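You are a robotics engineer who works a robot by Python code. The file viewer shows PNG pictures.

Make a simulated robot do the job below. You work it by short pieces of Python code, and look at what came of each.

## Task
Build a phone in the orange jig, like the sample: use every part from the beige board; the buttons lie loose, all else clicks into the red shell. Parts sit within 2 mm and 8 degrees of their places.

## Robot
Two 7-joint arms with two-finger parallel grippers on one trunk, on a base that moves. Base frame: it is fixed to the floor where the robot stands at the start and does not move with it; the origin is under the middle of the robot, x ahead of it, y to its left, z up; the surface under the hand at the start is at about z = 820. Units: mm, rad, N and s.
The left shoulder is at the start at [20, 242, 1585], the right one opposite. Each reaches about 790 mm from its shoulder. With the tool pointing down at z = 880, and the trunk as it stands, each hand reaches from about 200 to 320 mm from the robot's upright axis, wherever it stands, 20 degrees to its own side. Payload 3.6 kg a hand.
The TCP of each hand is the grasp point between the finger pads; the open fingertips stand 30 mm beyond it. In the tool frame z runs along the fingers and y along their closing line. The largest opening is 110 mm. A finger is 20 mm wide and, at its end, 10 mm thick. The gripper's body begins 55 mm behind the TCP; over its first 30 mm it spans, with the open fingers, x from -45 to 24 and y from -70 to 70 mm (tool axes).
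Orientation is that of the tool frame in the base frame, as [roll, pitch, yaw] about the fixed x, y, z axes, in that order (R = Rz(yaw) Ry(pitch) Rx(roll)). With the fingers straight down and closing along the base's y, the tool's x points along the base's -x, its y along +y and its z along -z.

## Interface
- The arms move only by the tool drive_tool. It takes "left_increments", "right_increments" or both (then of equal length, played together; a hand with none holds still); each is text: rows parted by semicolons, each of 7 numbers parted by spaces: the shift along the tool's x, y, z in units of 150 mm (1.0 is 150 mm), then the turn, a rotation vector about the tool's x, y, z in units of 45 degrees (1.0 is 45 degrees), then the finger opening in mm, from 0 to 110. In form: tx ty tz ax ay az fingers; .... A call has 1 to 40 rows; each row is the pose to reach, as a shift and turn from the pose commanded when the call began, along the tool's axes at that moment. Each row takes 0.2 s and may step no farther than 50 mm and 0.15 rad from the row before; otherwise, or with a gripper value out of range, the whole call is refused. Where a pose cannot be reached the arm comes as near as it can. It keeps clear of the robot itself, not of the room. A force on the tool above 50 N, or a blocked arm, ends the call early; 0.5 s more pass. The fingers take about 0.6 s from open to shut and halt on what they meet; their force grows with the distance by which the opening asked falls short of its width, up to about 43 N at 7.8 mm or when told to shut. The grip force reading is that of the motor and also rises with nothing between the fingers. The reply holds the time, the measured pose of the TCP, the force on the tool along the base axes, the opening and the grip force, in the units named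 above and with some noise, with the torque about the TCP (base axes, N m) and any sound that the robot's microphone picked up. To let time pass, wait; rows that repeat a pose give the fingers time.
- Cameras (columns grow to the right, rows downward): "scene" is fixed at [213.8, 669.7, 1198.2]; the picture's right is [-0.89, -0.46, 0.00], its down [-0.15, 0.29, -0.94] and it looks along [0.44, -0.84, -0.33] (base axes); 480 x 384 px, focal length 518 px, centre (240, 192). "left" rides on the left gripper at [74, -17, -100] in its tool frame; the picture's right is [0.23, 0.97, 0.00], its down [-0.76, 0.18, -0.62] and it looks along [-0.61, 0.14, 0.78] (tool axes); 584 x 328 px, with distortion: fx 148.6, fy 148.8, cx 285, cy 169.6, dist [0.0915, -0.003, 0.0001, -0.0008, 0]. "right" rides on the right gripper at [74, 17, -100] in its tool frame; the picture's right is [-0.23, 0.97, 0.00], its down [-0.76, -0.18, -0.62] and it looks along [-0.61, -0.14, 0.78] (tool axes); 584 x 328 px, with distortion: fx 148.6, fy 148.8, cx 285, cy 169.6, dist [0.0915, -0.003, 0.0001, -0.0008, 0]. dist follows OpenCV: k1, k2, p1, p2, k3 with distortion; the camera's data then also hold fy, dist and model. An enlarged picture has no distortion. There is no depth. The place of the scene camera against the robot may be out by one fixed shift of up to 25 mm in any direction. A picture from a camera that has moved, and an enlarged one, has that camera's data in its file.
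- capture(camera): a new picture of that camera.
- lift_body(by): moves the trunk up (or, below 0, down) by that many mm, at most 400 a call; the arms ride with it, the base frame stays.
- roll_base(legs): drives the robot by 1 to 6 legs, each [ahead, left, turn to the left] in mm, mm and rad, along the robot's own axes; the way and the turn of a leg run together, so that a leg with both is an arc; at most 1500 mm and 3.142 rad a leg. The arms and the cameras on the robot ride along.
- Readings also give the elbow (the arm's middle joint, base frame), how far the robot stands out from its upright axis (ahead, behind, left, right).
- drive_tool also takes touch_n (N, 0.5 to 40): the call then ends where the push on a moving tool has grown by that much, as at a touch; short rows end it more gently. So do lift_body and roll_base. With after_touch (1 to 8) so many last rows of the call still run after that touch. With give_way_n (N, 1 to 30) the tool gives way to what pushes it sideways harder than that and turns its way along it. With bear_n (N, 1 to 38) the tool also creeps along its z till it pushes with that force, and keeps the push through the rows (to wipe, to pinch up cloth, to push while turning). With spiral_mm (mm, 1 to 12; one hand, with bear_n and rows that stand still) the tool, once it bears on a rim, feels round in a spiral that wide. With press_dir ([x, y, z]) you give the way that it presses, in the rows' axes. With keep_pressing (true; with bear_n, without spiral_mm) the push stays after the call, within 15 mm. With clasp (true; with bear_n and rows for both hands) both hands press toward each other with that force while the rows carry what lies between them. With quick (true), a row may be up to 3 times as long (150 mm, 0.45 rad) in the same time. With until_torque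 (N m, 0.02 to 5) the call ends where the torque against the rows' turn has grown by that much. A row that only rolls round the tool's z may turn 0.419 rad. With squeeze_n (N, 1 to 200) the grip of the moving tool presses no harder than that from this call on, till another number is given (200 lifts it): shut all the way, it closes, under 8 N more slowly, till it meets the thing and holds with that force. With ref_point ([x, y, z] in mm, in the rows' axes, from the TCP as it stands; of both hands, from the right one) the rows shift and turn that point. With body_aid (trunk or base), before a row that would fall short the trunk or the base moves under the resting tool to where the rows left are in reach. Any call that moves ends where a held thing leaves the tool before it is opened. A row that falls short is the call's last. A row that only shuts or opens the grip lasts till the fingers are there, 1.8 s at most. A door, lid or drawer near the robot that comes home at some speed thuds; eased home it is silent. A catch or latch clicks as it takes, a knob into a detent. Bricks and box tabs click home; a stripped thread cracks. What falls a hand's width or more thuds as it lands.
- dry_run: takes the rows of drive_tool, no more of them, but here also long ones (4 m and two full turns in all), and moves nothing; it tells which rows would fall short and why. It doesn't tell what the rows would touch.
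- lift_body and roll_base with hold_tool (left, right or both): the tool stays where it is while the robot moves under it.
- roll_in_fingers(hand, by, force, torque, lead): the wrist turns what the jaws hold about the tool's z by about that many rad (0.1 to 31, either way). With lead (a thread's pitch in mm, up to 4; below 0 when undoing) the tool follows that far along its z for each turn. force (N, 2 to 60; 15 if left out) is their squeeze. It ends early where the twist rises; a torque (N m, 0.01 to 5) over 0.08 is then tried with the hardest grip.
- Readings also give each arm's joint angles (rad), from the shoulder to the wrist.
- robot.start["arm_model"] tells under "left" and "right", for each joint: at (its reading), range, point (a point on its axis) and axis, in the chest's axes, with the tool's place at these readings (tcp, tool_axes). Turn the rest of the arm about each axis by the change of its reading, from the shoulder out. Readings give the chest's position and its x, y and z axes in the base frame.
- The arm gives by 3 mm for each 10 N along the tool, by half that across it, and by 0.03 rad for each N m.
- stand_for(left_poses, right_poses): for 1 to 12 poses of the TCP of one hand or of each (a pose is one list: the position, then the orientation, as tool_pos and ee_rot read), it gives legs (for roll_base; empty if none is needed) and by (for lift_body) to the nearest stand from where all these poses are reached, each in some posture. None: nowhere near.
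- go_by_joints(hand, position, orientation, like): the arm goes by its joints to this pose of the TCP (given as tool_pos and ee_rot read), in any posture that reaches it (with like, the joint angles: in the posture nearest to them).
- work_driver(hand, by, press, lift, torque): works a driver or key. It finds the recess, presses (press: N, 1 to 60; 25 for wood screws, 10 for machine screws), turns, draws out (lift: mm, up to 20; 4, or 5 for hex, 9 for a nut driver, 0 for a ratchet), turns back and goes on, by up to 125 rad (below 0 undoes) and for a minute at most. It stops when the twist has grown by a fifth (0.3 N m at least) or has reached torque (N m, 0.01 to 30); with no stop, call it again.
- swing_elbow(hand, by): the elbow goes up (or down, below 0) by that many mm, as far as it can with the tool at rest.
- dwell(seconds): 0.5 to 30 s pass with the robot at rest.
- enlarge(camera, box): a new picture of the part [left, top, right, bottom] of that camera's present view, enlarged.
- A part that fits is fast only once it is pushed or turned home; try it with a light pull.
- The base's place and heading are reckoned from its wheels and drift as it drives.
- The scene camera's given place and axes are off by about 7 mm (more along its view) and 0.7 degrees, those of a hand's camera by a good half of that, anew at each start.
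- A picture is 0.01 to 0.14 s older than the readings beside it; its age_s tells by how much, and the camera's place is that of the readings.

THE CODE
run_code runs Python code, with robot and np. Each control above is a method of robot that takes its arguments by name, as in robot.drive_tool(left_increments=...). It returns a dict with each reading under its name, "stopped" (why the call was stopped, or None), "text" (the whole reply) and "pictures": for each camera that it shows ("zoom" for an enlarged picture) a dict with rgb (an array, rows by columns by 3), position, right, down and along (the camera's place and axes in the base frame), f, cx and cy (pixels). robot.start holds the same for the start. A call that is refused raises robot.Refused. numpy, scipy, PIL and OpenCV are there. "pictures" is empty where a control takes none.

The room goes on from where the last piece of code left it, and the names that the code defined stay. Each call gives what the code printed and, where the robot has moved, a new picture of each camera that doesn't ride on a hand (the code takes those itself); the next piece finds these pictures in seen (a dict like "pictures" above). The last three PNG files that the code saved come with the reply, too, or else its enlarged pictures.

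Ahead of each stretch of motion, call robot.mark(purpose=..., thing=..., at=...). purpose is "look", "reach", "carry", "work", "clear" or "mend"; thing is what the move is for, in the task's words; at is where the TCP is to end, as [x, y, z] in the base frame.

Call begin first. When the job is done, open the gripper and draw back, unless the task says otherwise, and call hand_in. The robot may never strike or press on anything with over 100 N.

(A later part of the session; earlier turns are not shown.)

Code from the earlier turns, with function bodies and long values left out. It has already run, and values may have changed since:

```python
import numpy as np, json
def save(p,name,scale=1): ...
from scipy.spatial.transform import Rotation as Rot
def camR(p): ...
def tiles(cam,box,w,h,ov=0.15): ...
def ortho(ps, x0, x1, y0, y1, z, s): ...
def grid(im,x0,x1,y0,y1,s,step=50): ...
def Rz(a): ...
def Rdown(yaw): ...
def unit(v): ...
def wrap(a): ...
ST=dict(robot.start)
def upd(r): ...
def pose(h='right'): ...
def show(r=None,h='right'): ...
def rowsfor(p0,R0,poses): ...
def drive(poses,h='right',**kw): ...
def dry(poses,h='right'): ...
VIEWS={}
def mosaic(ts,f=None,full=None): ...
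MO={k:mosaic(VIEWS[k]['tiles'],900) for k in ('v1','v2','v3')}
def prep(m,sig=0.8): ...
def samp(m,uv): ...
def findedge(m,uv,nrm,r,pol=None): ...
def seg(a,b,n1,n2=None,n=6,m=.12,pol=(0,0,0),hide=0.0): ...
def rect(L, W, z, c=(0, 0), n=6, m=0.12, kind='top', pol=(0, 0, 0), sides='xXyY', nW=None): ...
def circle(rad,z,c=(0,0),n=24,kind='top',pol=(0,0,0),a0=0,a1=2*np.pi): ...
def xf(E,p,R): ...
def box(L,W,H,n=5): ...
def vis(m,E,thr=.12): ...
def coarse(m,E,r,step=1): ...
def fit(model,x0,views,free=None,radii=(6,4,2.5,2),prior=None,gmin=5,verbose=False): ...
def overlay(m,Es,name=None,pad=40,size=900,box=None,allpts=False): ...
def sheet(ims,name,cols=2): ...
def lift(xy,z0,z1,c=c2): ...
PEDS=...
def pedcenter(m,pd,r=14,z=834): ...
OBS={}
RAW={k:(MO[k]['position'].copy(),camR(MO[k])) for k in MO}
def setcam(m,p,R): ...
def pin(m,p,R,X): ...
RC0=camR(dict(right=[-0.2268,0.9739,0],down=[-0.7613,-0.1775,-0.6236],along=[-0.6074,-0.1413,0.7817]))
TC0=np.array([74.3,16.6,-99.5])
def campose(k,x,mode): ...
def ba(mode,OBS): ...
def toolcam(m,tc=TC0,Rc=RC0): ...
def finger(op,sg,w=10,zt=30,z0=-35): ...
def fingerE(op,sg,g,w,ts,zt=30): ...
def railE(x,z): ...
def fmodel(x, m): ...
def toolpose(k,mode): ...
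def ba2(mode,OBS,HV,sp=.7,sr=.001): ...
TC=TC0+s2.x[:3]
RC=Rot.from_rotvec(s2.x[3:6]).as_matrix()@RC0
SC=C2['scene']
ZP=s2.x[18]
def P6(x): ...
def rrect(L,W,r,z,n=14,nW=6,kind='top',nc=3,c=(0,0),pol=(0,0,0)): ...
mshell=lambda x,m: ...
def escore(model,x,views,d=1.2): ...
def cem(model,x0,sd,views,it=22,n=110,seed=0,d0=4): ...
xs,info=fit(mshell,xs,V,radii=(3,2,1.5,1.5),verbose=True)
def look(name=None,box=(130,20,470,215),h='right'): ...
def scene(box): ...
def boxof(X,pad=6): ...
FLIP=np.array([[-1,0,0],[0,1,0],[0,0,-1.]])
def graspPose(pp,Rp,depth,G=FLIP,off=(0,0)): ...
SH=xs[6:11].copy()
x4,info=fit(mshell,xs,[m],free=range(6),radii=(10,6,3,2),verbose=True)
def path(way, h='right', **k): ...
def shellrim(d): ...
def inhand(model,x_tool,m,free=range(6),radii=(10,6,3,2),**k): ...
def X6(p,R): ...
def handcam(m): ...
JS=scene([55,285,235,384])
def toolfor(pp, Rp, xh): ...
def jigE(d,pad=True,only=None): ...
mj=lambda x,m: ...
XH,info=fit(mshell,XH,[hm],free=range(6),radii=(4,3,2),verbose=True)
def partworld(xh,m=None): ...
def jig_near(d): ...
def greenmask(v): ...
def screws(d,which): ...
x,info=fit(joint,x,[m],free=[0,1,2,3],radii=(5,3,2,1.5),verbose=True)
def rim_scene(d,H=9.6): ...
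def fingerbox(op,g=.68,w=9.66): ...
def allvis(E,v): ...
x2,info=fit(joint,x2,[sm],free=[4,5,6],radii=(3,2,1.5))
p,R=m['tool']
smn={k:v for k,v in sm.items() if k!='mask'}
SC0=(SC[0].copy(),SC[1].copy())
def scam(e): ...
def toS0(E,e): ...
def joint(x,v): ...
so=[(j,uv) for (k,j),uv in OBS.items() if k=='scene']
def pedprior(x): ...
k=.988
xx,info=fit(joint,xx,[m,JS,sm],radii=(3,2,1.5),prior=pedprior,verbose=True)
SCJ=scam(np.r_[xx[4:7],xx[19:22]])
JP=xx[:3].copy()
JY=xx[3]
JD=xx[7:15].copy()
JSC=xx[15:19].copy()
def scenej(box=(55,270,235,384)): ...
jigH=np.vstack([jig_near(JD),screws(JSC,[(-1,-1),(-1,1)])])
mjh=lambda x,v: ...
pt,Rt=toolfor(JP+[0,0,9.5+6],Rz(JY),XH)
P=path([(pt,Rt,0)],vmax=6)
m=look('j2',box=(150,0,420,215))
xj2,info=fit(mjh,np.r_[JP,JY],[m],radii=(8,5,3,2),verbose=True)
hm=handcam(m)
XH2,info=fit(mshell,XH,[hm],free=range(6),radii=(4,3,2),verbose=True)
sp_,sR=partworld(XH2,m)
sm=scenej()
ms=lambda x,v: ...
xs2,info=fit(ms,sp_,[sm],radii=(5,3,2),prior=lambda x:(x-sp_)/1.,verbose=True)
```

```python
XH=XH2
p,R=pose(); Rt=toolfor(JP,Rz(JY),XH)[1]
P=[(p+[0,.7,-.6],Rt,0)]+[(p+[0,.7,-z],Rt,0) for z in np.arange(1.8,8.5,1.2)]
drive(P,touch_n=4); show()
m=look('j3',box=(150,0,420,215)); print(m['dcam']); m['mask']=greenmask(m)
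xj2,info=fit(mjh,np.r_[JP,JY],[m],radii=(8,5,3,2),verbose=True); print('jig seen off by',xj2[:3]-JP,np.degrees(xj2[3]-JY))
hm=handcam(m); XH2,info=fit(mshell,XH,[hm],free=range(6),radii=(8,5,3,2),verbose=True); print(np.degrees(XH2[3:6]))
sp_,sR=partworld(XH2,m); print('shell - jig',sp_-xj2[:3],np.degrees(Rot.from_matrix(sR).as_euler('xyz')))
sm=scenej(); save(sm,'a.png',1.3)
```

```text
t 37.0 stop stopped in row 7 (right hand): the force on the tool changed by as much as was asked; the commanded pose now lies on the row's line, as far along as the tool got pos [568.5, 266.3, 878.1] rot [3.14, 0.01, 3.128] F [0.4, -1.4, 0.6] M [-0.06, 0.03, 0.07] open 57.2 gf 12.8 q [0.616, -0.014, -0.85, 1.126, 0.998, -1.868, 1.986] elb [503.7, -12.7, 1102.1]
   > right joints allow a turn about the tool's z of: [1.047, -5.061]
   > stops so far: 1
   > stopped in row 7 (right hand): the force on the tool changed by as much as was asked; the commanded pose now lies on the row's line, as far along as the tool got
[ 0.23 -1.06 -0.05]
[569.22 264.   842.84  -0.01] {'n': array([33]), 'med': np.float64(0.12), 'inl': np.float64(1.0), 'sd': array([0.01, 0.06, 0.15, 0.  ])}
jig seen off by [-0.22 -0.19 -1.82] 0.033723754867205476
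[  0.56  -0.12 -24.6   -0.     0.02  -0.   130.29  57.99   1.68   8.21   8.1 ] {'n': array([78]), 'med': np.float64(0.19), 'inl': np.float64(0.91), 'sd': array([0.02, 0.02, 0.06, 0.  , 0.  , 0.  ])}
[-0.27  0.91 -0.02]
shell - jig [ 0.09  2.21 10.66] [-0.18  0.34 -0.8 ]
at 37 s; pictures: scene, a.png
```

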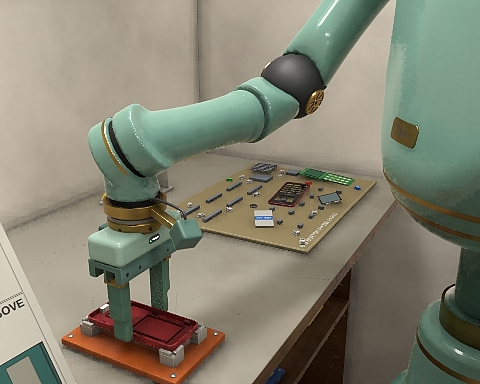

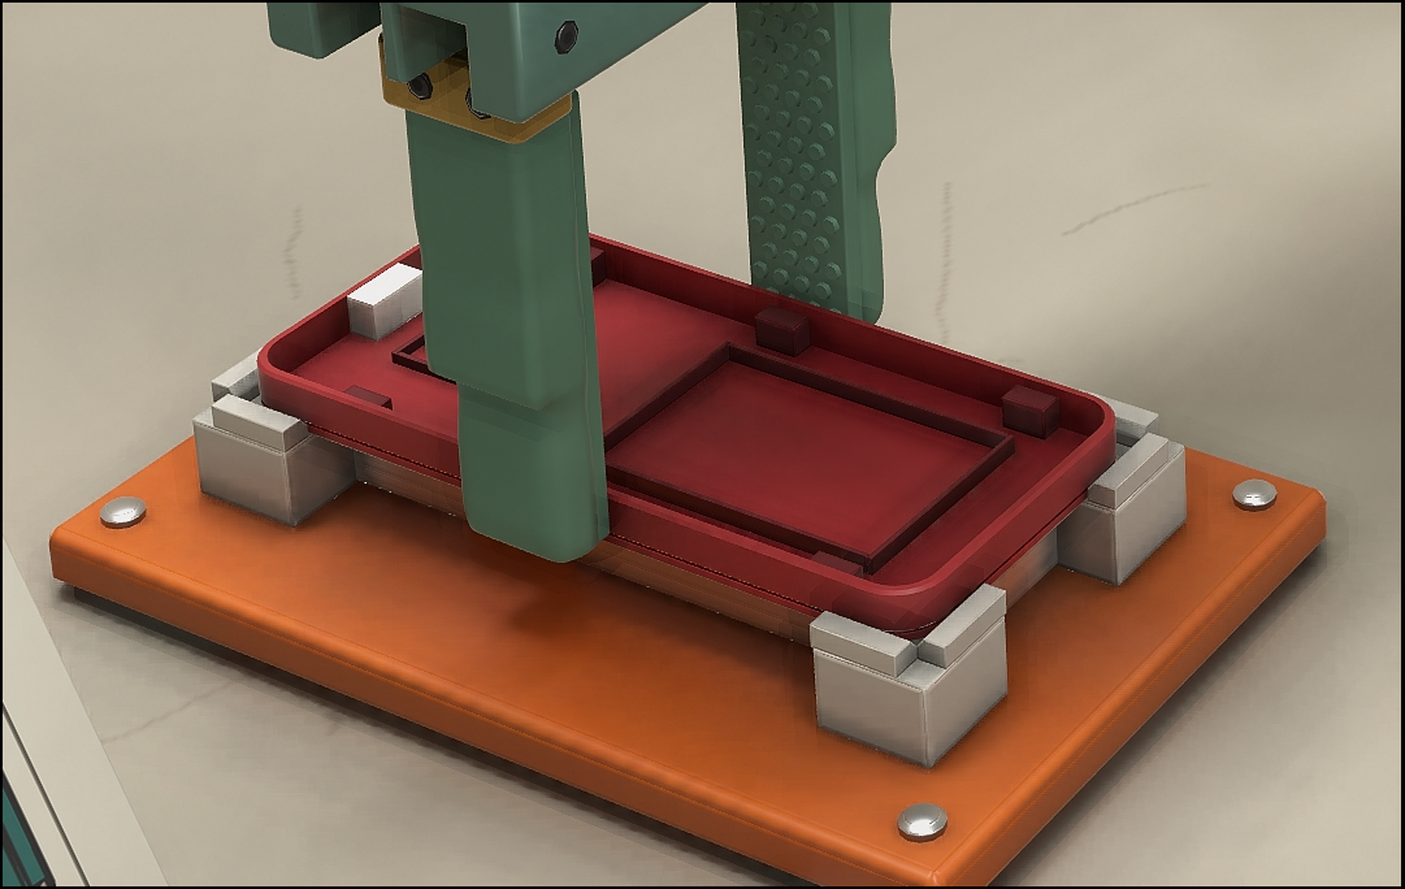

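```python
def campose_tool(m):
    Rt=m['raw'][1]@RC0.T; return m['raw'][0]-Rt@TC0,Rt
def usecam(m):
    p,R=campose_tool(m); return setcam(m,p+R@TC,R@RC)
for k in ('j1','j2','j3'):
    v=MO[k]; v['mask']=greenmask(v)
    for mode in('tool','cam'):
        p,R=v['tool'] if mode=='tool' else campose_tool(v); setcam(v,p+R@TC,R@RC)
        x0=cem(mjh,np.r_[JP,JY],[1,1,1,0],[v],it=12,n=70,d0=5)
        y,info=fit(mjh,x0,[v],radii=(4,3,2))
        print(k,mode,y[:3]-JP,'%.2f'%np.degrees(y[3]-JY),info['n'],'%.2f'%info['med'],p,np.degrees(Rot.from_matrix(R@FLIP.T).as_rotvec()))
sp_,sR=partworld(XH2,dict(tool=campose_tool(m))); print('shell - jig',sp_-y[:3])
overlay(m,[mjh(y,m),xf(shellrim(SH),sp_,sR)],'a.png',size=1100,pad=20);
```

```text
j1 tool [ 0.    0.03 -0.05] 0.03 [70] 0.22 [568.3 268.4 896. ] [ 0.03 -0.17 -0.15]
j1 cam [ 0.45  0.45 -0.59] 0.08 [73] 0.24 [568.82 268.82 895.39] [ 0.07 -0.08 -0.08]
j2 tool [0.32 0.15 0.87] 0.04 [71] 0.21 [569.2 263.7 884.9] [ 0.15 -0.06 -0.55]
j2 cam [ 0.67  0.45 -0.14] -0.06 [71] 0.20 [569.54 263.95 883.93] [ 0.22 -0.07 -0.65]
j3 tool [-0.32  1.75  0.42] 0.02 [73] 0.22 [568.5 266.3 878.1] [ 0.09 -0.57 -0.78]
j3 cam [-0.1   0.64  0.41] -0.07 [73] 0.20 [568.73 265.24 878.05] [-0.01 -0.57 -0.87]
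shell - jig [0.2  0.28 8.38]
at 37 s; pictures: a.png
```

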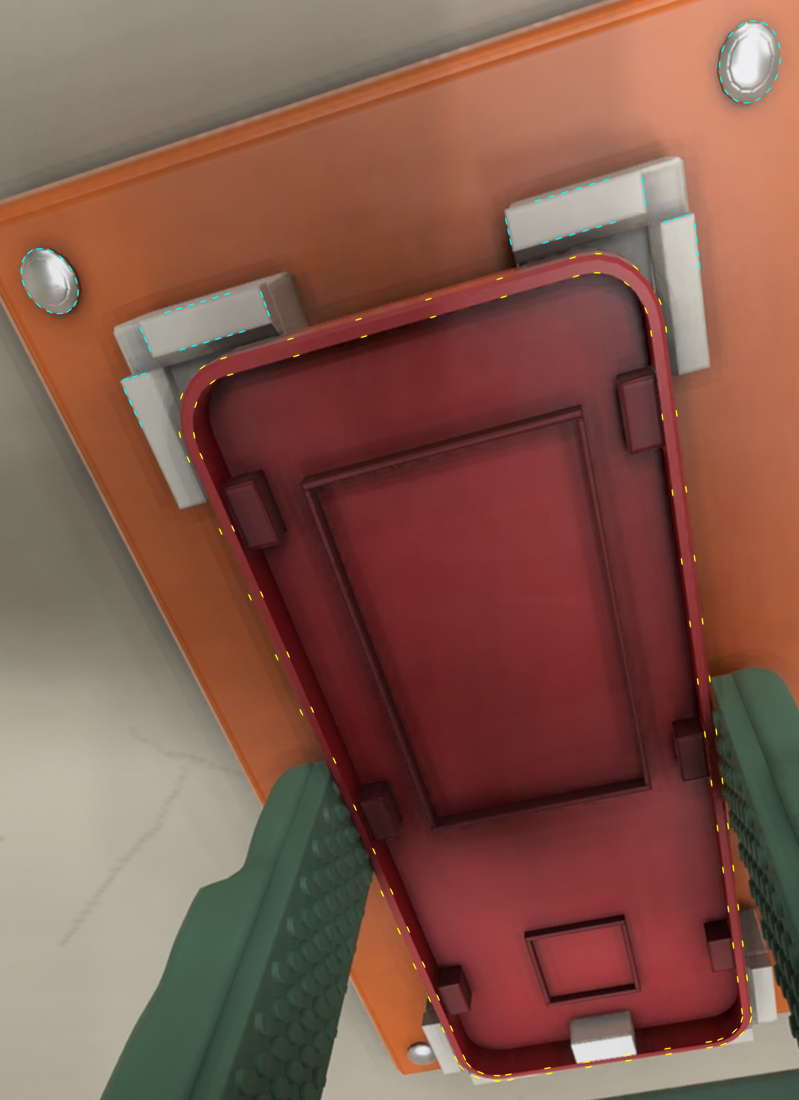

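```python
def inframe(v,p,R):
    # the same picture, with the camera expressed in the frame (p,R)
    d={k:w for k,w in v.items()}; return setcam(d,R.T@(v['position']-p),R.T@camR(v))
def fitshell(v,x0):
    return fit(mshell,x0,[v],free=range(6),radii=(6,4,3,2))[0]
SV={}
for k in ('v1','start','scene'): SV[k]=inframe(MO[k],*P6(xs))
SV['v4']=inframe(MO['v4'],*P6(fitshell(MO['v4'],x4))); SV['v3']=inframe(MO['v3'],*P6(xs))
SV['j3']=inframe(handcam(MO['j3']),*P6(XH2))
sj=setcam(dict(MO['j1s']),*SCJ); SV['j1s']=inframe(sj,*partworld(np.r_[0.55,-0.14,-24.73,np.radians([.15,.37,-.04])],MO['j1']))
b=(-68,68,-32,32)
sheet([np.array(grid(ortho(SV[k],*b,-5,7),*b,7,10)) for k in ('v4','j3','j1s')],'a.png',3)
```

```text
at 37 s; pictures: a.png
```

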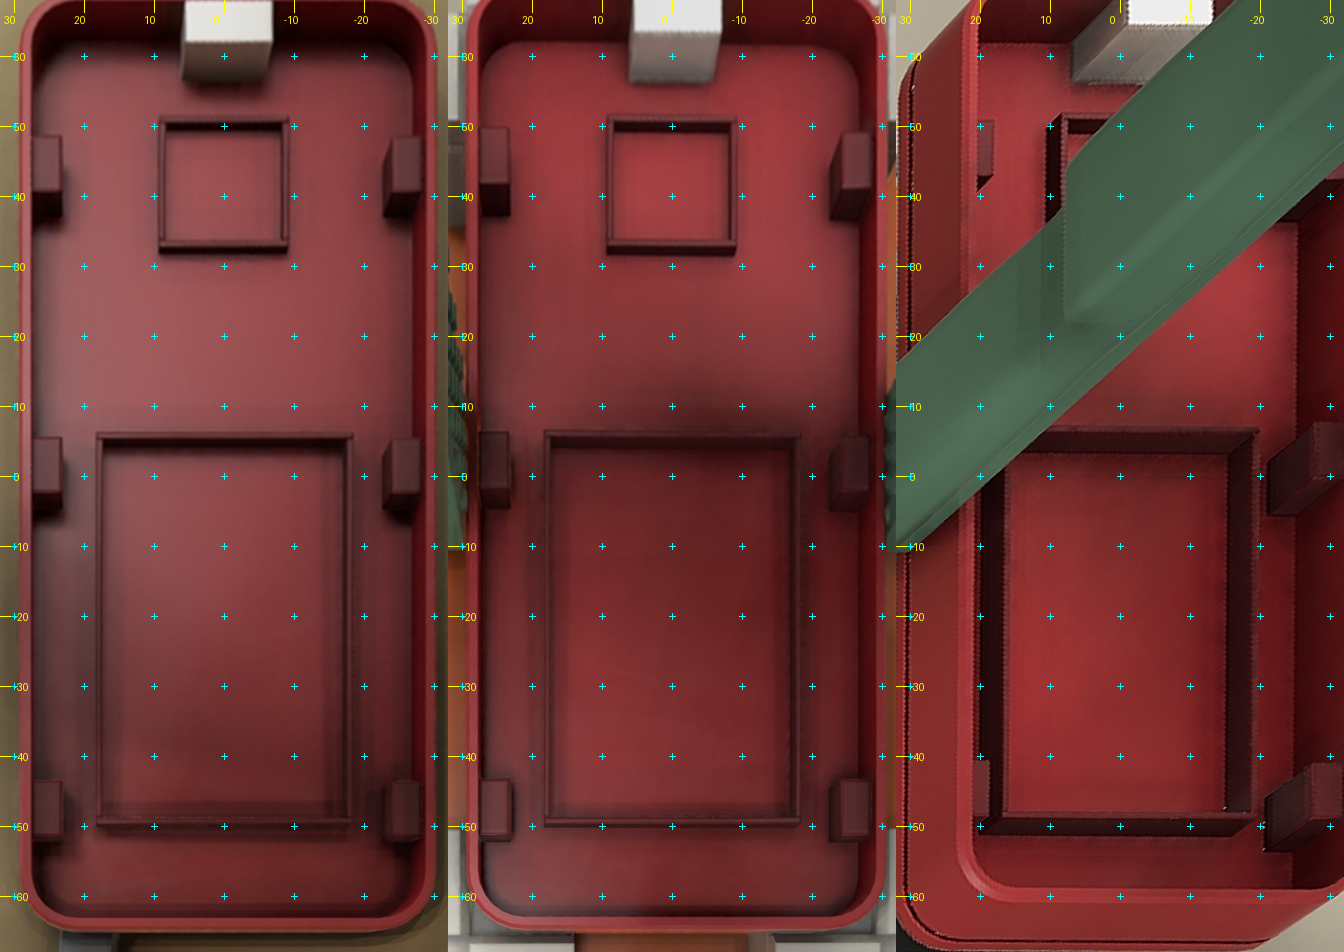

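```python
def bayE(cx,L,W,t,zt,zf,n=10):
    D_=(1,.3,.3); B_=(-1,-.3,-.3)
    return np.vstack([rect(L+2*t,W+2*t,zt,(cx,0),n=n,m=.15,kind='sil',pol=D_),rect(L,W,zt,(cx,0),n=n,m=.15,kind='foot',pol=B_),
                      rect(L+2*t,W+2*t,zf,(cx,0),n=n,m=.15,kind='foot',pol=D_),rect(L,W,zf,(cx,0),n=n,m=.15,kind='infoot',pol=B_)])
def postE(zt,zf,yi,xs_,l):
    E=[]
    for xx_ in xs_:
        for sy in(-1,1):
            E.append(rect(l,27.3-yi,zt,(xx_,sy*(27.3+yi)/2),n=4,m=.2)); E.append(rect(l,27.3-yi,zf,(xx_,sy*(27.3+yi)/2),n=4,m=.2,kind='foot',pol=(1,.3,.3),sides='xX'+('Y' if sy<0 else 'y')))
    return np.vstack(E)
mb=lambda x,v: np.vstack([bayE(x[0],x[1],x[2],x[3],x[4],x[5]),bayE(x[6],x[7],x[7],x[3],x[8],x[5],5)])
for k in SV: SV[k]['mask']=greenmask(SV[k])
VV=[SV[k] for k in('v4','j3','j1s','v1','scene')]
xb=cem(mb,[-22,54.4,34.4,.9,-4.6,-7,41.6,16.4,-5],[.3,.4,.4,.1,.4,.4,.3,.4,.4],VV,it=12,n=70,d0=2)
xb,info=fit(mb,xb,VV,radii=(2.5,2,1.5),verbose=True)
mp=lambda x,v: postE(x[0],xb[5],x[1],x[2:5],x[5])
xp=cem(mp,[-2,23,-48,0,42,8],[.6,.4,.6,.6,.6,.4],VV,it=12,n=70,d0=3); xp,info=fit(mp,xp,VV,radii=(2.5,2,1.5),verbose=True)
A=overlay(SV['j1s'],[mb(xb,0),mp(xp,0)],size=1300,pad=10)
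def slab(L,W,H,r=1.2,n=12,nW=8,pol=(0,0,0)): return np.vstack([rrect(L,W,r,0,n=n,nW=nW,nc=0,pol=pol),rrect(L,W,r,-H,n=n,nW=nW,nc=0,kind='foot')])
mbat=lambda x,v: xf(np.vstack([slab(x[6],x[7],x[8],pol=(-.5,-.7,-1)),rect(x[9],x[7],0,sides='xX',n=8,pol=(1,.6,0))]),*P6(x))
BV=[MO[k] for k in('v1','scene','start','v2')]
for v in BV: v['mask']=greenmask(v)
xbat=cem(mbat,[600,-143,836,0,0,np.radians(-60),54,34,4.5,13],[2,2,2,.08,.1,.03,.5,.5,.4,.5],BV,it=26,n=120,d0=6)
xbat,info=fit(mbat,xbat,BV,radii=(4,3,2,1.5),verbose=True); print(np.degrees(xbat[3:6]))
sheet([A],'a.png',1); sheet([overlay(v,mbat(xbat,v),size=500) for v in BV],'b.png')
```

```text
[-22.41  54.76  34.82   0.04  -4.11  -7.    41.87  17.68  -5.18] {'n': array([74, 79, 69, 65, 85]), 'med': np.float64(0.33), 'inl': np.float64(0.95), 'sd': array([0.02, 0.05, 0.06, 0.04, 0.04, 0.03, 0.03, 0.06, 0.04])}
[ -1.58  23.01 -48.05  -0.05  42.06   7.88] {'n': array([86, 81, 61, 55, 82]), 'med': np.float64(0.38), 'inl': np.float64(0.95), 'sd': array([0.02, 0.03, 0.02, 0.04, 0.04, 0.03])}
[ 599.53 -137.7   835.5     0.     -0.17   -1.05   53.95   34.15    5.88   12.22] {'n': array([58, 48, 17, 19]), 'med': np.float64(0.28), 'inl': np.float64(0.94), 'sd': array([0.04, 0.04, 0.08, 0.  , 0.  , 0.  , 0.1 , 0.05, 0.12, 0.05])}
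[  0.04  -9.68 -60.43]
at 37 s; pictures: a.png, b.png
```

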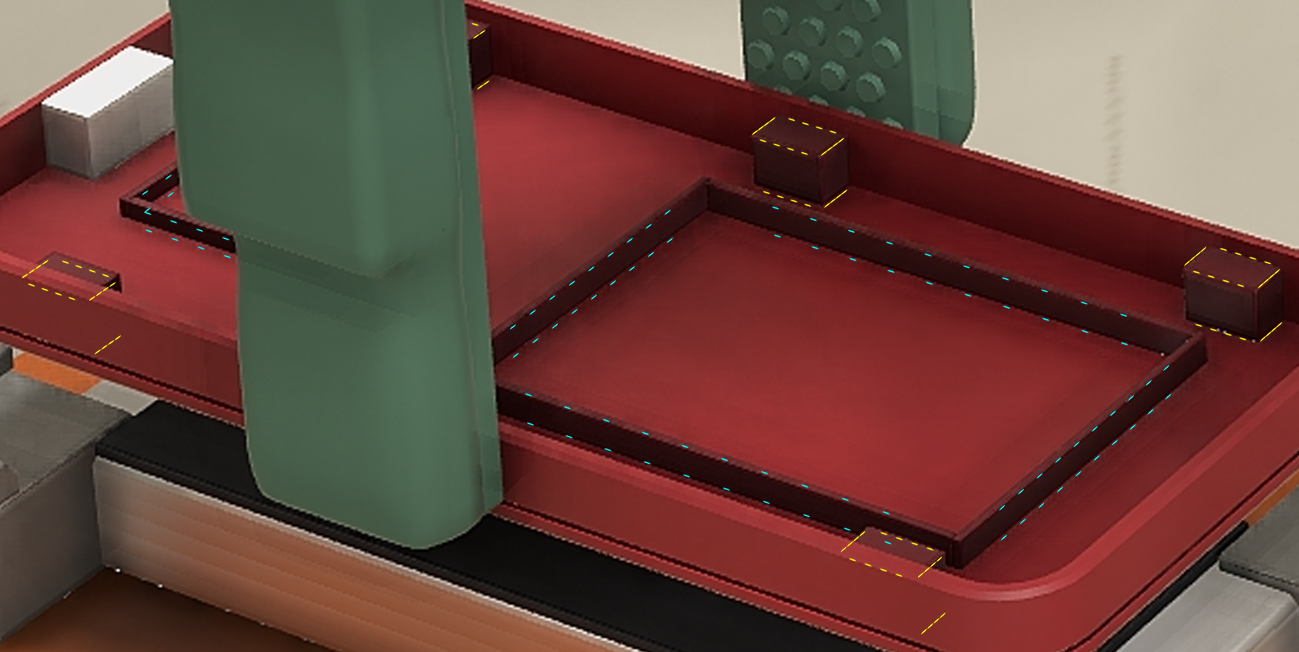

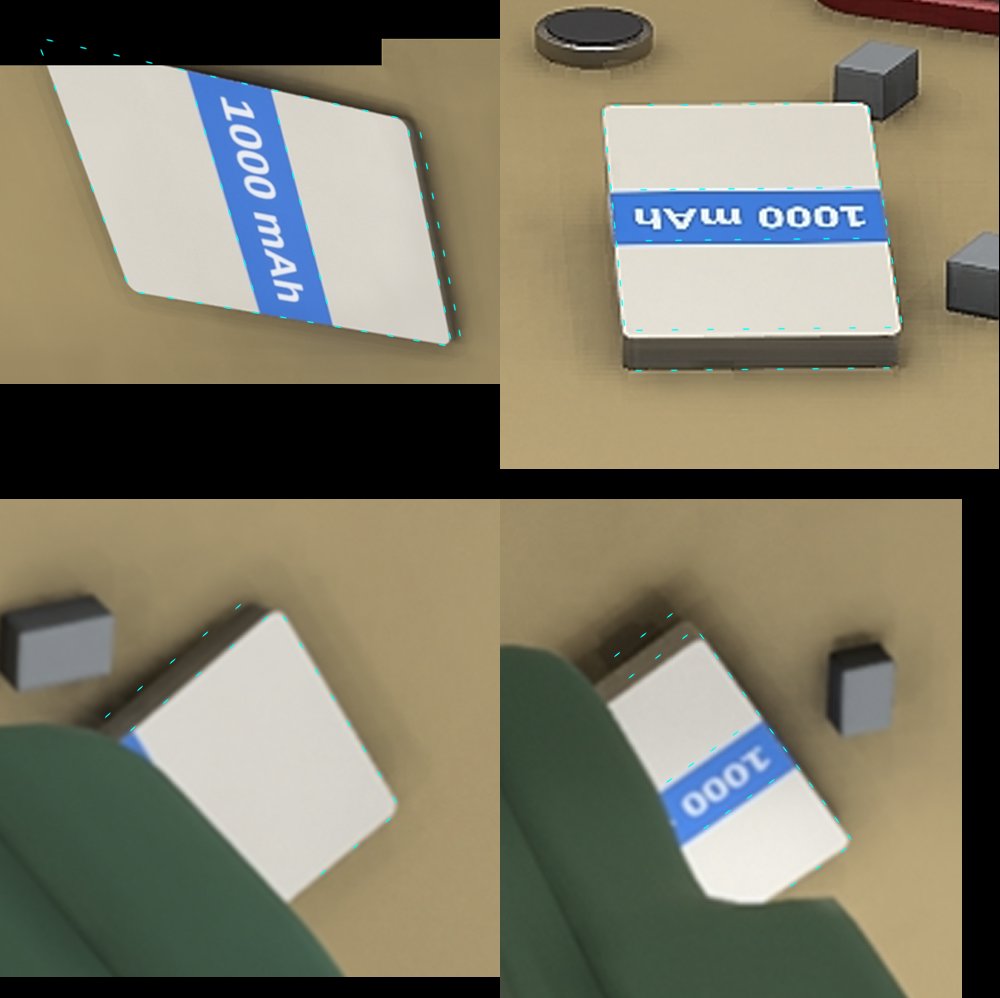

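```python
def split(R):
    z=-R[:,2]; ax=np.cross([0,0,1.],z); n=np.linalg.norm(ax)
    t=ax/n*np.arctan2(n,z[2]) if n>1e-9 else np.zeros(3)
    D_=Rot.from_rotvec(t).as_matrix().T@R
    return t,np.arctan2(D_[1,0],D_[0,0])
YAW=[np.pi]   # unwrapped yaw of the camera side
def curyaw():
    y=split(pose()[1])[1]; YAW[0]=YAW[0]+wrap(y-YAW[0]); return YAW[0]
def travel(p1,R1,yaw1,f1,f0=None,up=22,down=14,cruise=None,start=None,vmax=44):
    p0,R0=pose() if start is None else start; y0=curyaw(); t0,yy=split(R0); y0=y0+wrap(yy-y0); t1,y1=split(R1); y1=yaw1+wrap(y1-yaw1)
    a=p0+np.array([0,0,up]); b=np.array(p1)-R1[:,2]*down; zc=max(a[2],b[2]) if cruise is None else cruise
    W=[(a,R0,f1 if f0 is None else f0)]
    for s in np.linspace(0,1,9)[1:]:
        q=a+(b-a)*s; zl=q[2]; q[2]=zl+max(zc-zl,0)*min(1,4*min(s,1-s))
        W.append((q,Rot.from_rotvec(t0+(t1-t0)*s).as_matrix()@Rdown(y0+(y1-y0)*s),f1))
    W.append((p1,R1,f1))
    return path(W,start=(p0,R0),vmax=vmax,round_mm=12,ramp=2.5),y1
def go(P,y1,**k):
    t=dry(P)
    if 'every row is in reach' not in t: print('NOT MOVED',t); return False
    drive(P+[P[-1]] if len(P)<40 else P,**k); YAW[0]=y1; return True
def Gz(a): return Rz(a)@np.diag([1,-1,-1.])   # camera toward angle a in the part's frame
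# battery frame with +x toward the top of its label
pb,Rb=P6(xbat); Rb=Rb@Rz(np.pi); xbat=np.r_[X6(pb,Rb),54,34,5,12.2]
g,Rg=graspPose(pb,Rb,2,Gz(-np.pi/2))
p,R=pose()
robot.mark(purpose='clear',thing='red shell',at=(p+[0,0,22]).round(1).tolist())
drive([(p,R,66)],squeeze_n=15); show()
robot.mark(purpose='reach',thing='battery',at=g.round(1).tolist())
P,y1=travel(g+Rb[:,2]*16,Rg,np.radians(390),62,f0=66); print(len(P))
if go(P,y1): show()
m=look('b1',box=(100,0,500,215)); print(m['dcam'])
sj=scenej(); MO['shell_in_jig']=sj; save(sj,'b.png',1.3); save(m,'a.png',.6)
```

```text
t 37.5 stop None pos [568.6, 266.7, 877.8] rot [3.14, 0.01, 3.128] F [-0.2, 0.2, 0.3] M [0.02, 0.01, 0.02] open 66.5 gf 0.1 q [0.618, -0.016, -0.852, 1.122, 0.997, -1.866, 1.984] elb [497.6, -11.7, 1105.8]
   > right joints allow a turn about the tool's z of: [1.047, -5.061]
   > stops so far: 1
32
t 44.4 stop None pos [595.1, -132.9, 879.6] rot [2.973, 0.004, 0.514] F [-0.1, 0.0, 0.5] M [0.02, 0.02, -0.01] open 61.3 gf 0.1 q [0.326, 1.21, -1.196, 2.051, 1.077, -1.433, -1.606] elb [567.7, -342.9, 1226.3]
   > right joints allow a turn about the tool's z of: [5.585, -1.396]
   > stops so far: 1
[-0.61 -0.3  -0.58]
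at 44 s; pictures: scene, b.png, a.png
```

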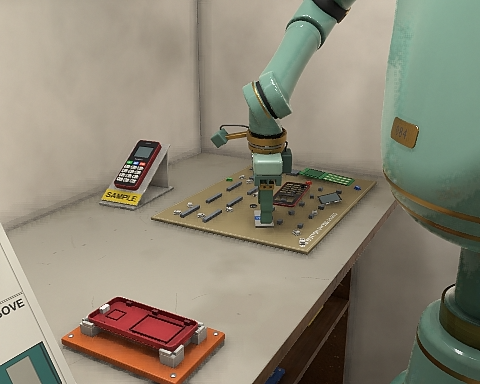

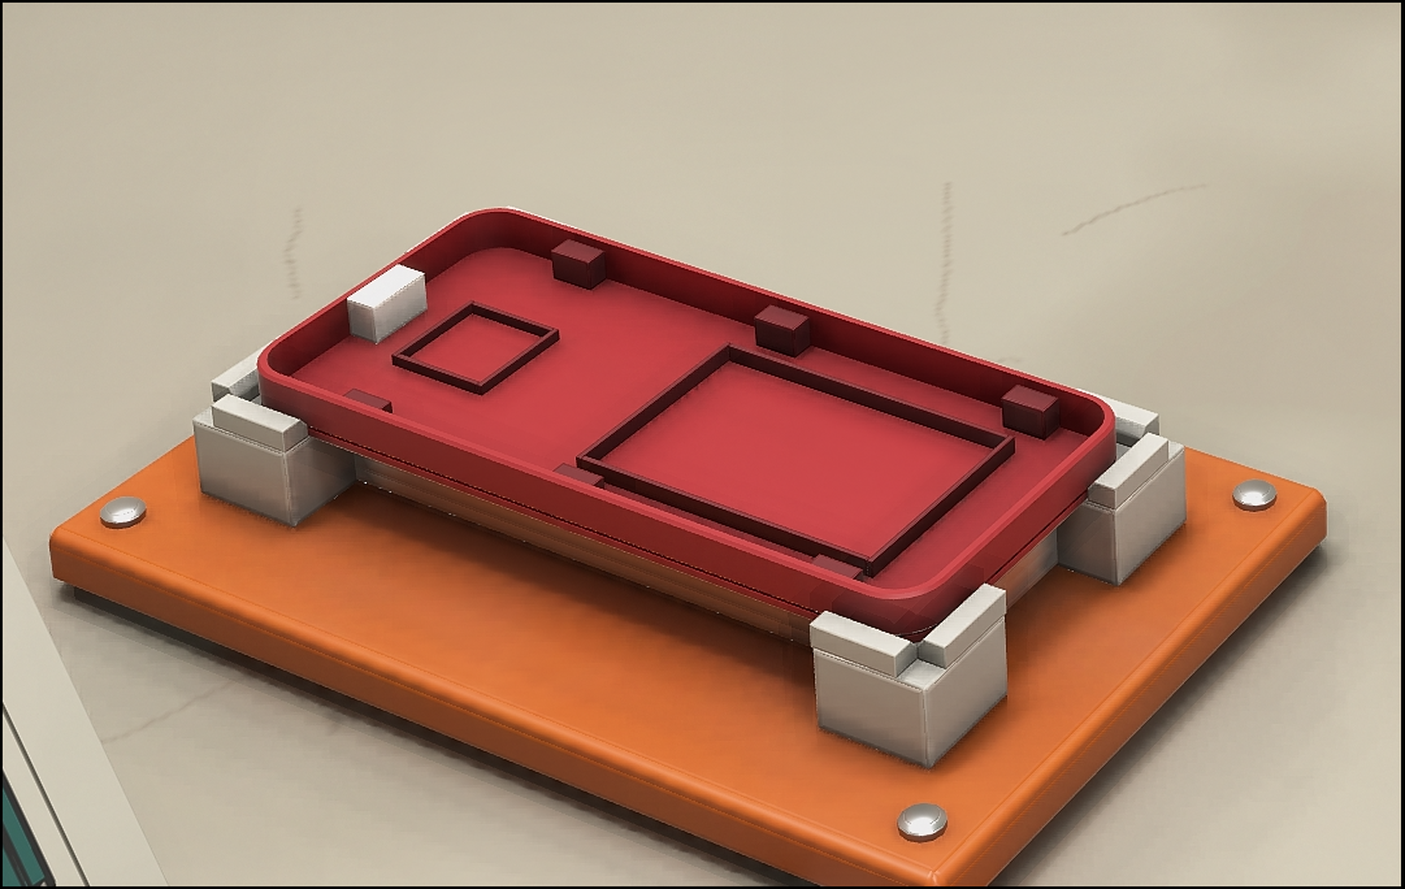

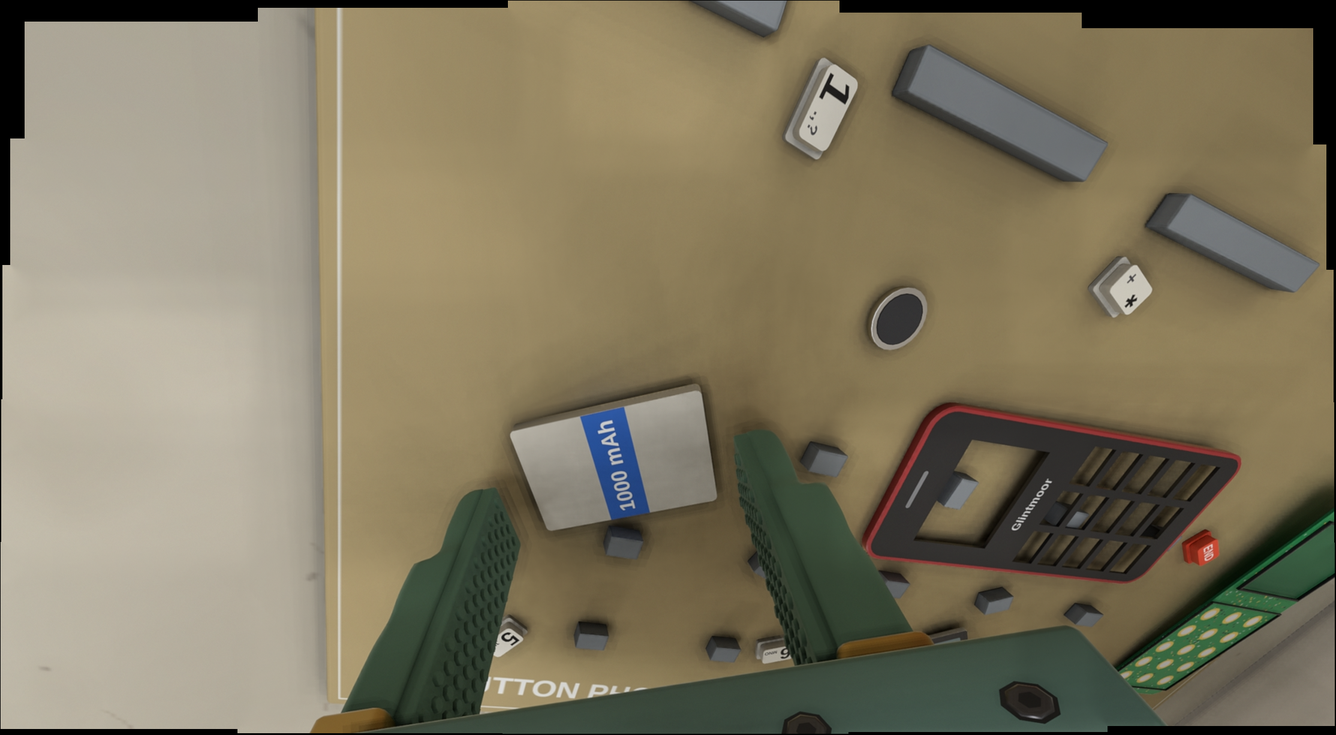

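```python
PEDS+= [[613,-261.9,-.01,10.7,7.3]]
def addobs(k,r=14):
    v=MO[k]; v['mask']=greenmask(v); n=0
    for j,pd in enumerate(PEDS):
        o=pedcenter(v,pd,r,ZP)
        if o is not None and np.abs(o[1]).max()<3: OBS[k,j]=o[0]; n+=1; print(j,o[1],end=' ')
    print(k,n)
for k in ('b1','v4','v6'): addobs(k)
for k in ('v2','v3','start'):
    o=pedcenter(MO[k],PEDS[-1],10,ZP)
    if o is not None: OBS[k,len(PEDS)-1]=o[0]
HV=['v1','v2','v3','b1','v4','v6']
_MO=MO; MO={k:_MO[k] for k in HV+['start','scene']}
s1,C1=ba2('cam',OBS,HV); s2,C2=ba2('tool',OBS,HV); MO=_MO
```

```text
2 [ 0.37 -1.55] 4 [-0.3  -2.15] 5 [-0.88 -1.65] 7 [-1.28 -1.69] 8 [-1.11 -2.38] 15 [-1.58  0.49] b1 6
3 [0.67 1.07] 4 [0.34 0.97] 5 [0.41 1.06] 6 [0.47 0.9 ] 7 [0.47 0.97] 8 [0.41 0.87] 9 [0.56 0.82] 11 [0.34 0.97] v4 8
3 [ 0.32 -0.72] 4 [-0.06 -0.73] 5 [ 0.01 -0.56] 6 [-0.07 -0.76] 7 [-0.04 -0.54] 8 [-0.17 -0.71] 9 [-0.14 -0.8 ] 11 [-0.09 -0.67] 15 [-1.58  2.31] v6 9
cam cost 26.8 he [-1.42  1.34  3.9 ] [-1.29 -6.57  2.74] scene [-5.62 17.45  4.56] [-4.14 -4.35  9.4 ] start [ 1.13  1.8  -0.27] [0.61 0.3  5.8 ] z 833.9679140919219
{'v1': 0.09, 'v2': 0.13, 'v3': 0.19, 'b1': 0.16, 'v4': 0.08, 'v6': 0.07, 'start': 0.19, 'scene': 0.12}
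[[-0.32 -0.58 -0.02  0.28  0.25 -0.83]
 [ 0.12  0.17  1.07 -0.6   0.66  0.72]
 [-0.64  0.32 -0.54 -0.32 -1.33  0.78]
 [ 0.44  0.21  0.12  0.32 -0.17  0.87]
 [ 0.47  0.07  0.49  1.08 -0.09 -0.81]
 [-0.12 -0.36 -0.81  0.56 -0.23 -1.13]]
tool cost 27.7 he [-1.49  1.17  3.92] [-2.22 -5.89  2.95] scene [-6.87 21.24  4.89] [-4.24 -4.25  9.26] start [ 0.65  2.36 -0.21] [ 0.57 -0.45  5.09] z 832.890790230054
{'v1': 0.08, 'v2': 0.11, 'v3': 0.19, 'b1': 0.14, 'v4': 0.09, 'v6': 0.08, 'start': 0.19, 'scene': 0.12}
[[ 0.08 -0.33  0.39  0.15  0.01 -0.44]
 [ 0.76  0.47 -0.01 -0.4  -0.25  1.17]
 [-0.1  -0.69  0.55  0.52 -0.84  0.51]
 [ 0.16  0.52 -0.89  0.4  -1.08 -2.78]
 [-0.5  -1.   -0.03 -0.13  0.93 -0.14]
 [-0.26  0.76 -0.08  0.61  0.06  0.31]]
at 44 s; pictures: none, as the robot has not moved
```

```python
def meanR(A,B): return Rot.from_matrix([A,B]).mean().as_matrix()
_tp=toolpose
def toolpose(k,mode):
    if mode!='avg': return _tp(k,mode)
    a=_tp(k,'cam'); b=_tp(k,'tool'); return (a[0]+b[0])/2,meanR(a[1],b[1])
_cp=campose
def campose(k,x,mode): return _cp(k,x,'tool' if mode=='avg' else mode)
print(np.array([_tp(k,'tool')[1].T@(_tp(k,'cam')[0]-_tp(k,'tool')[0]) for k in HV+['v5','j1','j2','j3']]).T)
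MO={k:_MO[k] for k in HV+['start','scene']}
s3,C3=ba2('avg',OBS,HV,sp=.45,sr=.0008); MO=_MO
TC=TC0+s3.x[:3]; RC=Rot.from_rotvec(s3.x[3:6]).as_matrix()@RC0; ZP=s3.x[18]; SC=C3['scene']
for k in C3: setcam(MO[k],*C3[k])
for j in range(len(PEDS)): PEDS[j][:2]=s3.x[19+2*j:21+2*j]
def look(name=None,box=(130,20,470,215)):
    m=mosaic(tiles('right',list(box),97,54),900)
    m['raw']=(m['position'].copy(),camR(m)); m['read']=pose(); m['op']=ST['right_opening']
    a=campose_tool(m); b=m['read']; p,R=(a[0]+b[0])/2,meanR(a[1],b[1]); m['tool']=(p,R); m['dcam']=a[0]-b[0]
    setcam(m,p+R@TC,R@RC); m['mask']=greenmask(m)
    if name: MO[name]=m; RAW[name]=m['raw']; VIEWS[name]=dict(pose=b)
    return m
def toolof(m):
    R=camR(m)@RC.T; return m['position']-R@TC,R
m=MO['b1']; BV=[MO[k] for k in('b1','v1','scene','start','v2')]
xbat=cem(mbat,xbat,[.8,.8,.8,.02,.02,.01,.2,.2,.3,.2],BV,it=14,n=90,d0=3)
xbat,info=fit(mbat,xbat,BV,radii=(3,2,1.5),verbose=True); print(np.degrees(xbat[3:6]))
sheet([overlay(v,mbat(xbat,v),size=500) for v in BV[:4]],'b.png')
p,R=toolof(m); pb,Rb=P6(xbat); print('tool',p,'battery in tool',R.T@(pb-p),np.degrees(Rot.from_matrix(R.T@Rb@Gz(-np.pi/2)).as_rotvec()))
```

```text
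[[ 0.18 -0.58  0.88 -0.67  0.58 -1.54  0.42 -0.52 -0.34 -0.24]
 [-0.65  0.08  0.01 -0.14  1.74  0.92  0.12  0.42  0.25 -1.05]
 [-0.92  1.47 -0.95  0.57  0.67 -0.84 -0.06  0.61  0.97  0.05]]
avg cost 26.2 he [-1.27  1.23  3.92] [-1.71 -6.4   2.98] scene [-6.33 19.32  4.72] [-4.21 -4.3   9.43] start [ 1.32  2.42 -0.5 ] [0.87 0.08 5.18] z 833.4179100971471
{'v1': 0.09, 'v2': 0.13, 'v3': 0.19, 'b1': 0.14, 'v4': 0.08, 'v6': 0.08, 'start': 0.19, 'scene': 0.12}
[[-0.04 -0.33  0.13  0.06  0.05 -0.46]
 [ 0.39  0.27  0.51 -0.19  0.09  1.03]
 [-0.32 -0.12 -0.01  0.07 -0.87  0.84]
 [ 0.2   0.19 -0.39  0.23 -0.75 -0.57]
 [-0.01 -0.37  0.26  0.29  0.38 -0.24]
 [-0.18  0.29 -0.4   0.45 -0.16 -0.18]]
[ 599.5  -137.89  836.31    0.01    0.2     2.08   53.22   34.07    4.89   12.09] {'n': array([67, 27, 63, 19, 29]), 'med': np.float64(0.19), 'inl': np.float64(0.99), 'sd': array([0.02, 0.02, 0.03, 0.  , 0.  , 0.  , 0.05, 0.05, 0.07, 0.05])}
[  0.39  11.32 119.44]
tool [ 594.99 -132.86  878.92] battery in tool [ 1.58 -0.67 43.11] [-1.64 -0.22 -0.11]
at 44 s; pictures: b.png
```

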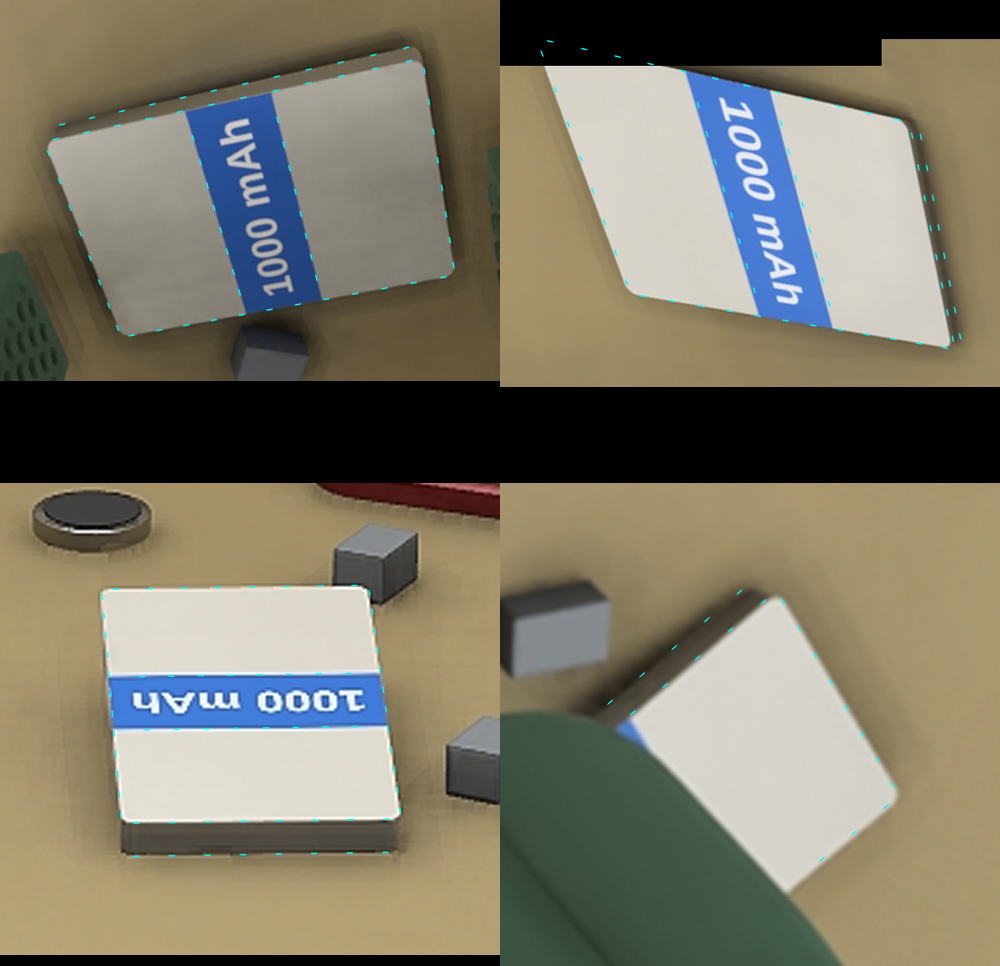

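```python
def drive(poses,h='right',base=None,**kw):
    p0,R0=pose(h) if base is None else base
    r=upd(robot.drive_tool(**{h+'_increments':rowsfor(p0,R0,poses)},**kw)); ST[h+'_cmd_open']=poses[-1][2]
    return r
def moveto(base,g,Rg,f,vmax=8,hold=1,**kw):
    P=path([(g,Rg,f)],start=base,vmax=vmax,wmax=.04,ramp=1.5); return drive(P+[P[-1]]*hold,base=base,**kw)
def report(x,m,G):
    p,R=toolof(m); pb,Rb=P6(x); t=R.T@(pb-p); a=np.degrees(Rot.from_matrix(R.T@Rb@G).as_rotvec()); print('part in tool',t,'deg',a); return t,a
G=Gz(-np.pi/2)
g,Rg=graspPose(pb,Rb,2.2,G)
moveto(toolof(m),g,Rg,62); show()
m=look('b2',box=(190,40,400,215))
xb2,info=fit(mbat,xbat,[m],free=range(6),radii=(10,6,3,2),prior=lambda x:(x[3:6]-xbat[3:6])/.004,verbose=True); print(xb2[:3]-xbat[:3]); report(xb2,m,G)
sm=scene(boxof(mbat(xbat,0)[:,:3])); p,R=toolof(m)
sheet([overlay(m,mbat(xb2,m),size=700,pad=100),overlay(sm,allvis(xf(fingerbox(ST['right_opening']),p-(xb2[:3]-xbat[:3]),R),sm),size=700)],'a.png')
```

```text
t 45.6 stop None pos [596.2, -133.0, 864.0] rot [2.941, 0.004, 0.511] F [1.1, -0.9, 1.8] M [0.02, -0.03, -0.02] open 61.4 gf 0.1 q [0.323, 1.166, -1.208, 2.002, 1.052, -1.456, -1.593] elb [568.1, -335.3, 1214.6]
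   > right joints allow a turn about the tool's z of: [5.76, -1.396]
   > stops so far: 1
[ 599.13 -138.34  835.22    0.01    0.2     2.09   53.22   34.07    4.89   12.09] {'n': array([67]), 'med': np.float64(0.08), 'inl': np.float64(1.0), 'sd': array([0.04, 0.03, 0.09, 0.  , 0.  , 0.  ])}
[-0.37 -0.45 -1.09]
part in tool [ 0.54 -0.54 29.61] deg [ 0.2  -0.22 -0.19]
at 46 s; pictures: scene, a.png
```

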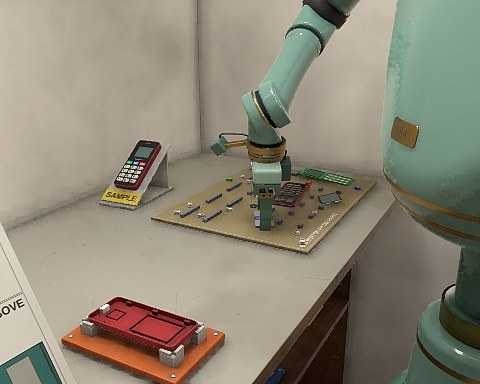

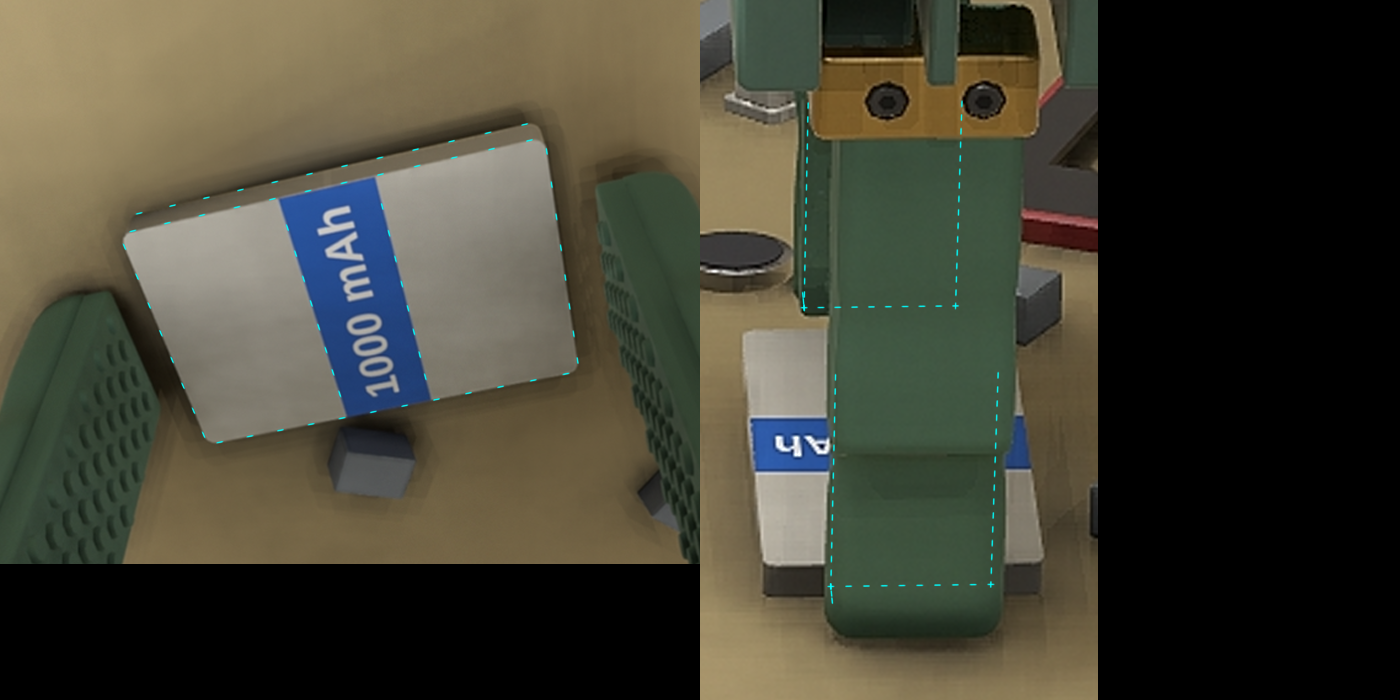

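```python
print(robot.capture(camera='right')['pictures']['right']['age_s'], m['dcam'])
upd(robot.dwell(seconds=.5)); show()
m=look('b3',box=(190,40,400,215)); print(m['dcam'],robot.capture(camera='right')['pictures']['right']['age_s'])
xb3,info=fit(mbat,xb2,[m],free=range(6),radii=(10,6,3,2),prior=lambda x:(x[3:6]-xbat[3:6])/.004,verbose=True); print(xb3[:3]-xbat[:3]); report(xb3,m,G)
xb1,info=fit(mbat,xbat,[MO['b1']],free=range(6),radii=(4,3,2),prior=lambda x:(x[3:6]-xbat[3:6])/.004,verbose=True); print(xb1[:3]-xbat[:3]); report(xb1,MO['b1'],G)
```

```text
0.031 [-0.16 -1.76  0.69]
t 46.1 stop None pos [596.2, -133.1, 863.9] rot [2.943, 0.004, 0.511] F [0.0, -0.6, 4.1] M [0.12, 0.0, -0.03] open 61.4 gf 0.0 q [0.323, 1.166, -1.208, 2.002, 1.051, -1.452, -1.595] elb [568.1, -335.3, 1214.6]
   > stops so far: 1
[-0.12 -1.7   0.77] 0.044
[ 599.12 -138.32  835.21    0.01    0.2     2.09   53.22   34.07    4.89   12.09] {'n': array([67]), 'med': np.float64(0.07), 'inl': np.float64(1.0), 'sd': array([0.04, 0.03, 0.1 , 0.  , 0.  , 0.  ])}
[-0.38 -0.42 -1.11]
part in tool [ 0.55 -0.58 29.54] deg [ 0.11 -0.22 -0.22]
[ 599.48 -137.94  836.22    0.01    0.2     2.09   53.22   34.07    4.89   12.09] {'n': array([67]), 'med': np.float64(0.08), 'inl': np.float64(1.0), 'sd': array([0.04, 0.03, 0.11, 0.  , 0.  , 0.  ])}
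[-0.02 -0.04 -0.09]
part in tool [ 1.53 -0.65 43.2 ] deg [-1.67 -0.25 -0.14]
at 46 s; pictures: scene, 562_zoom.png, 563_zoom.png, 564_zoom.png
```

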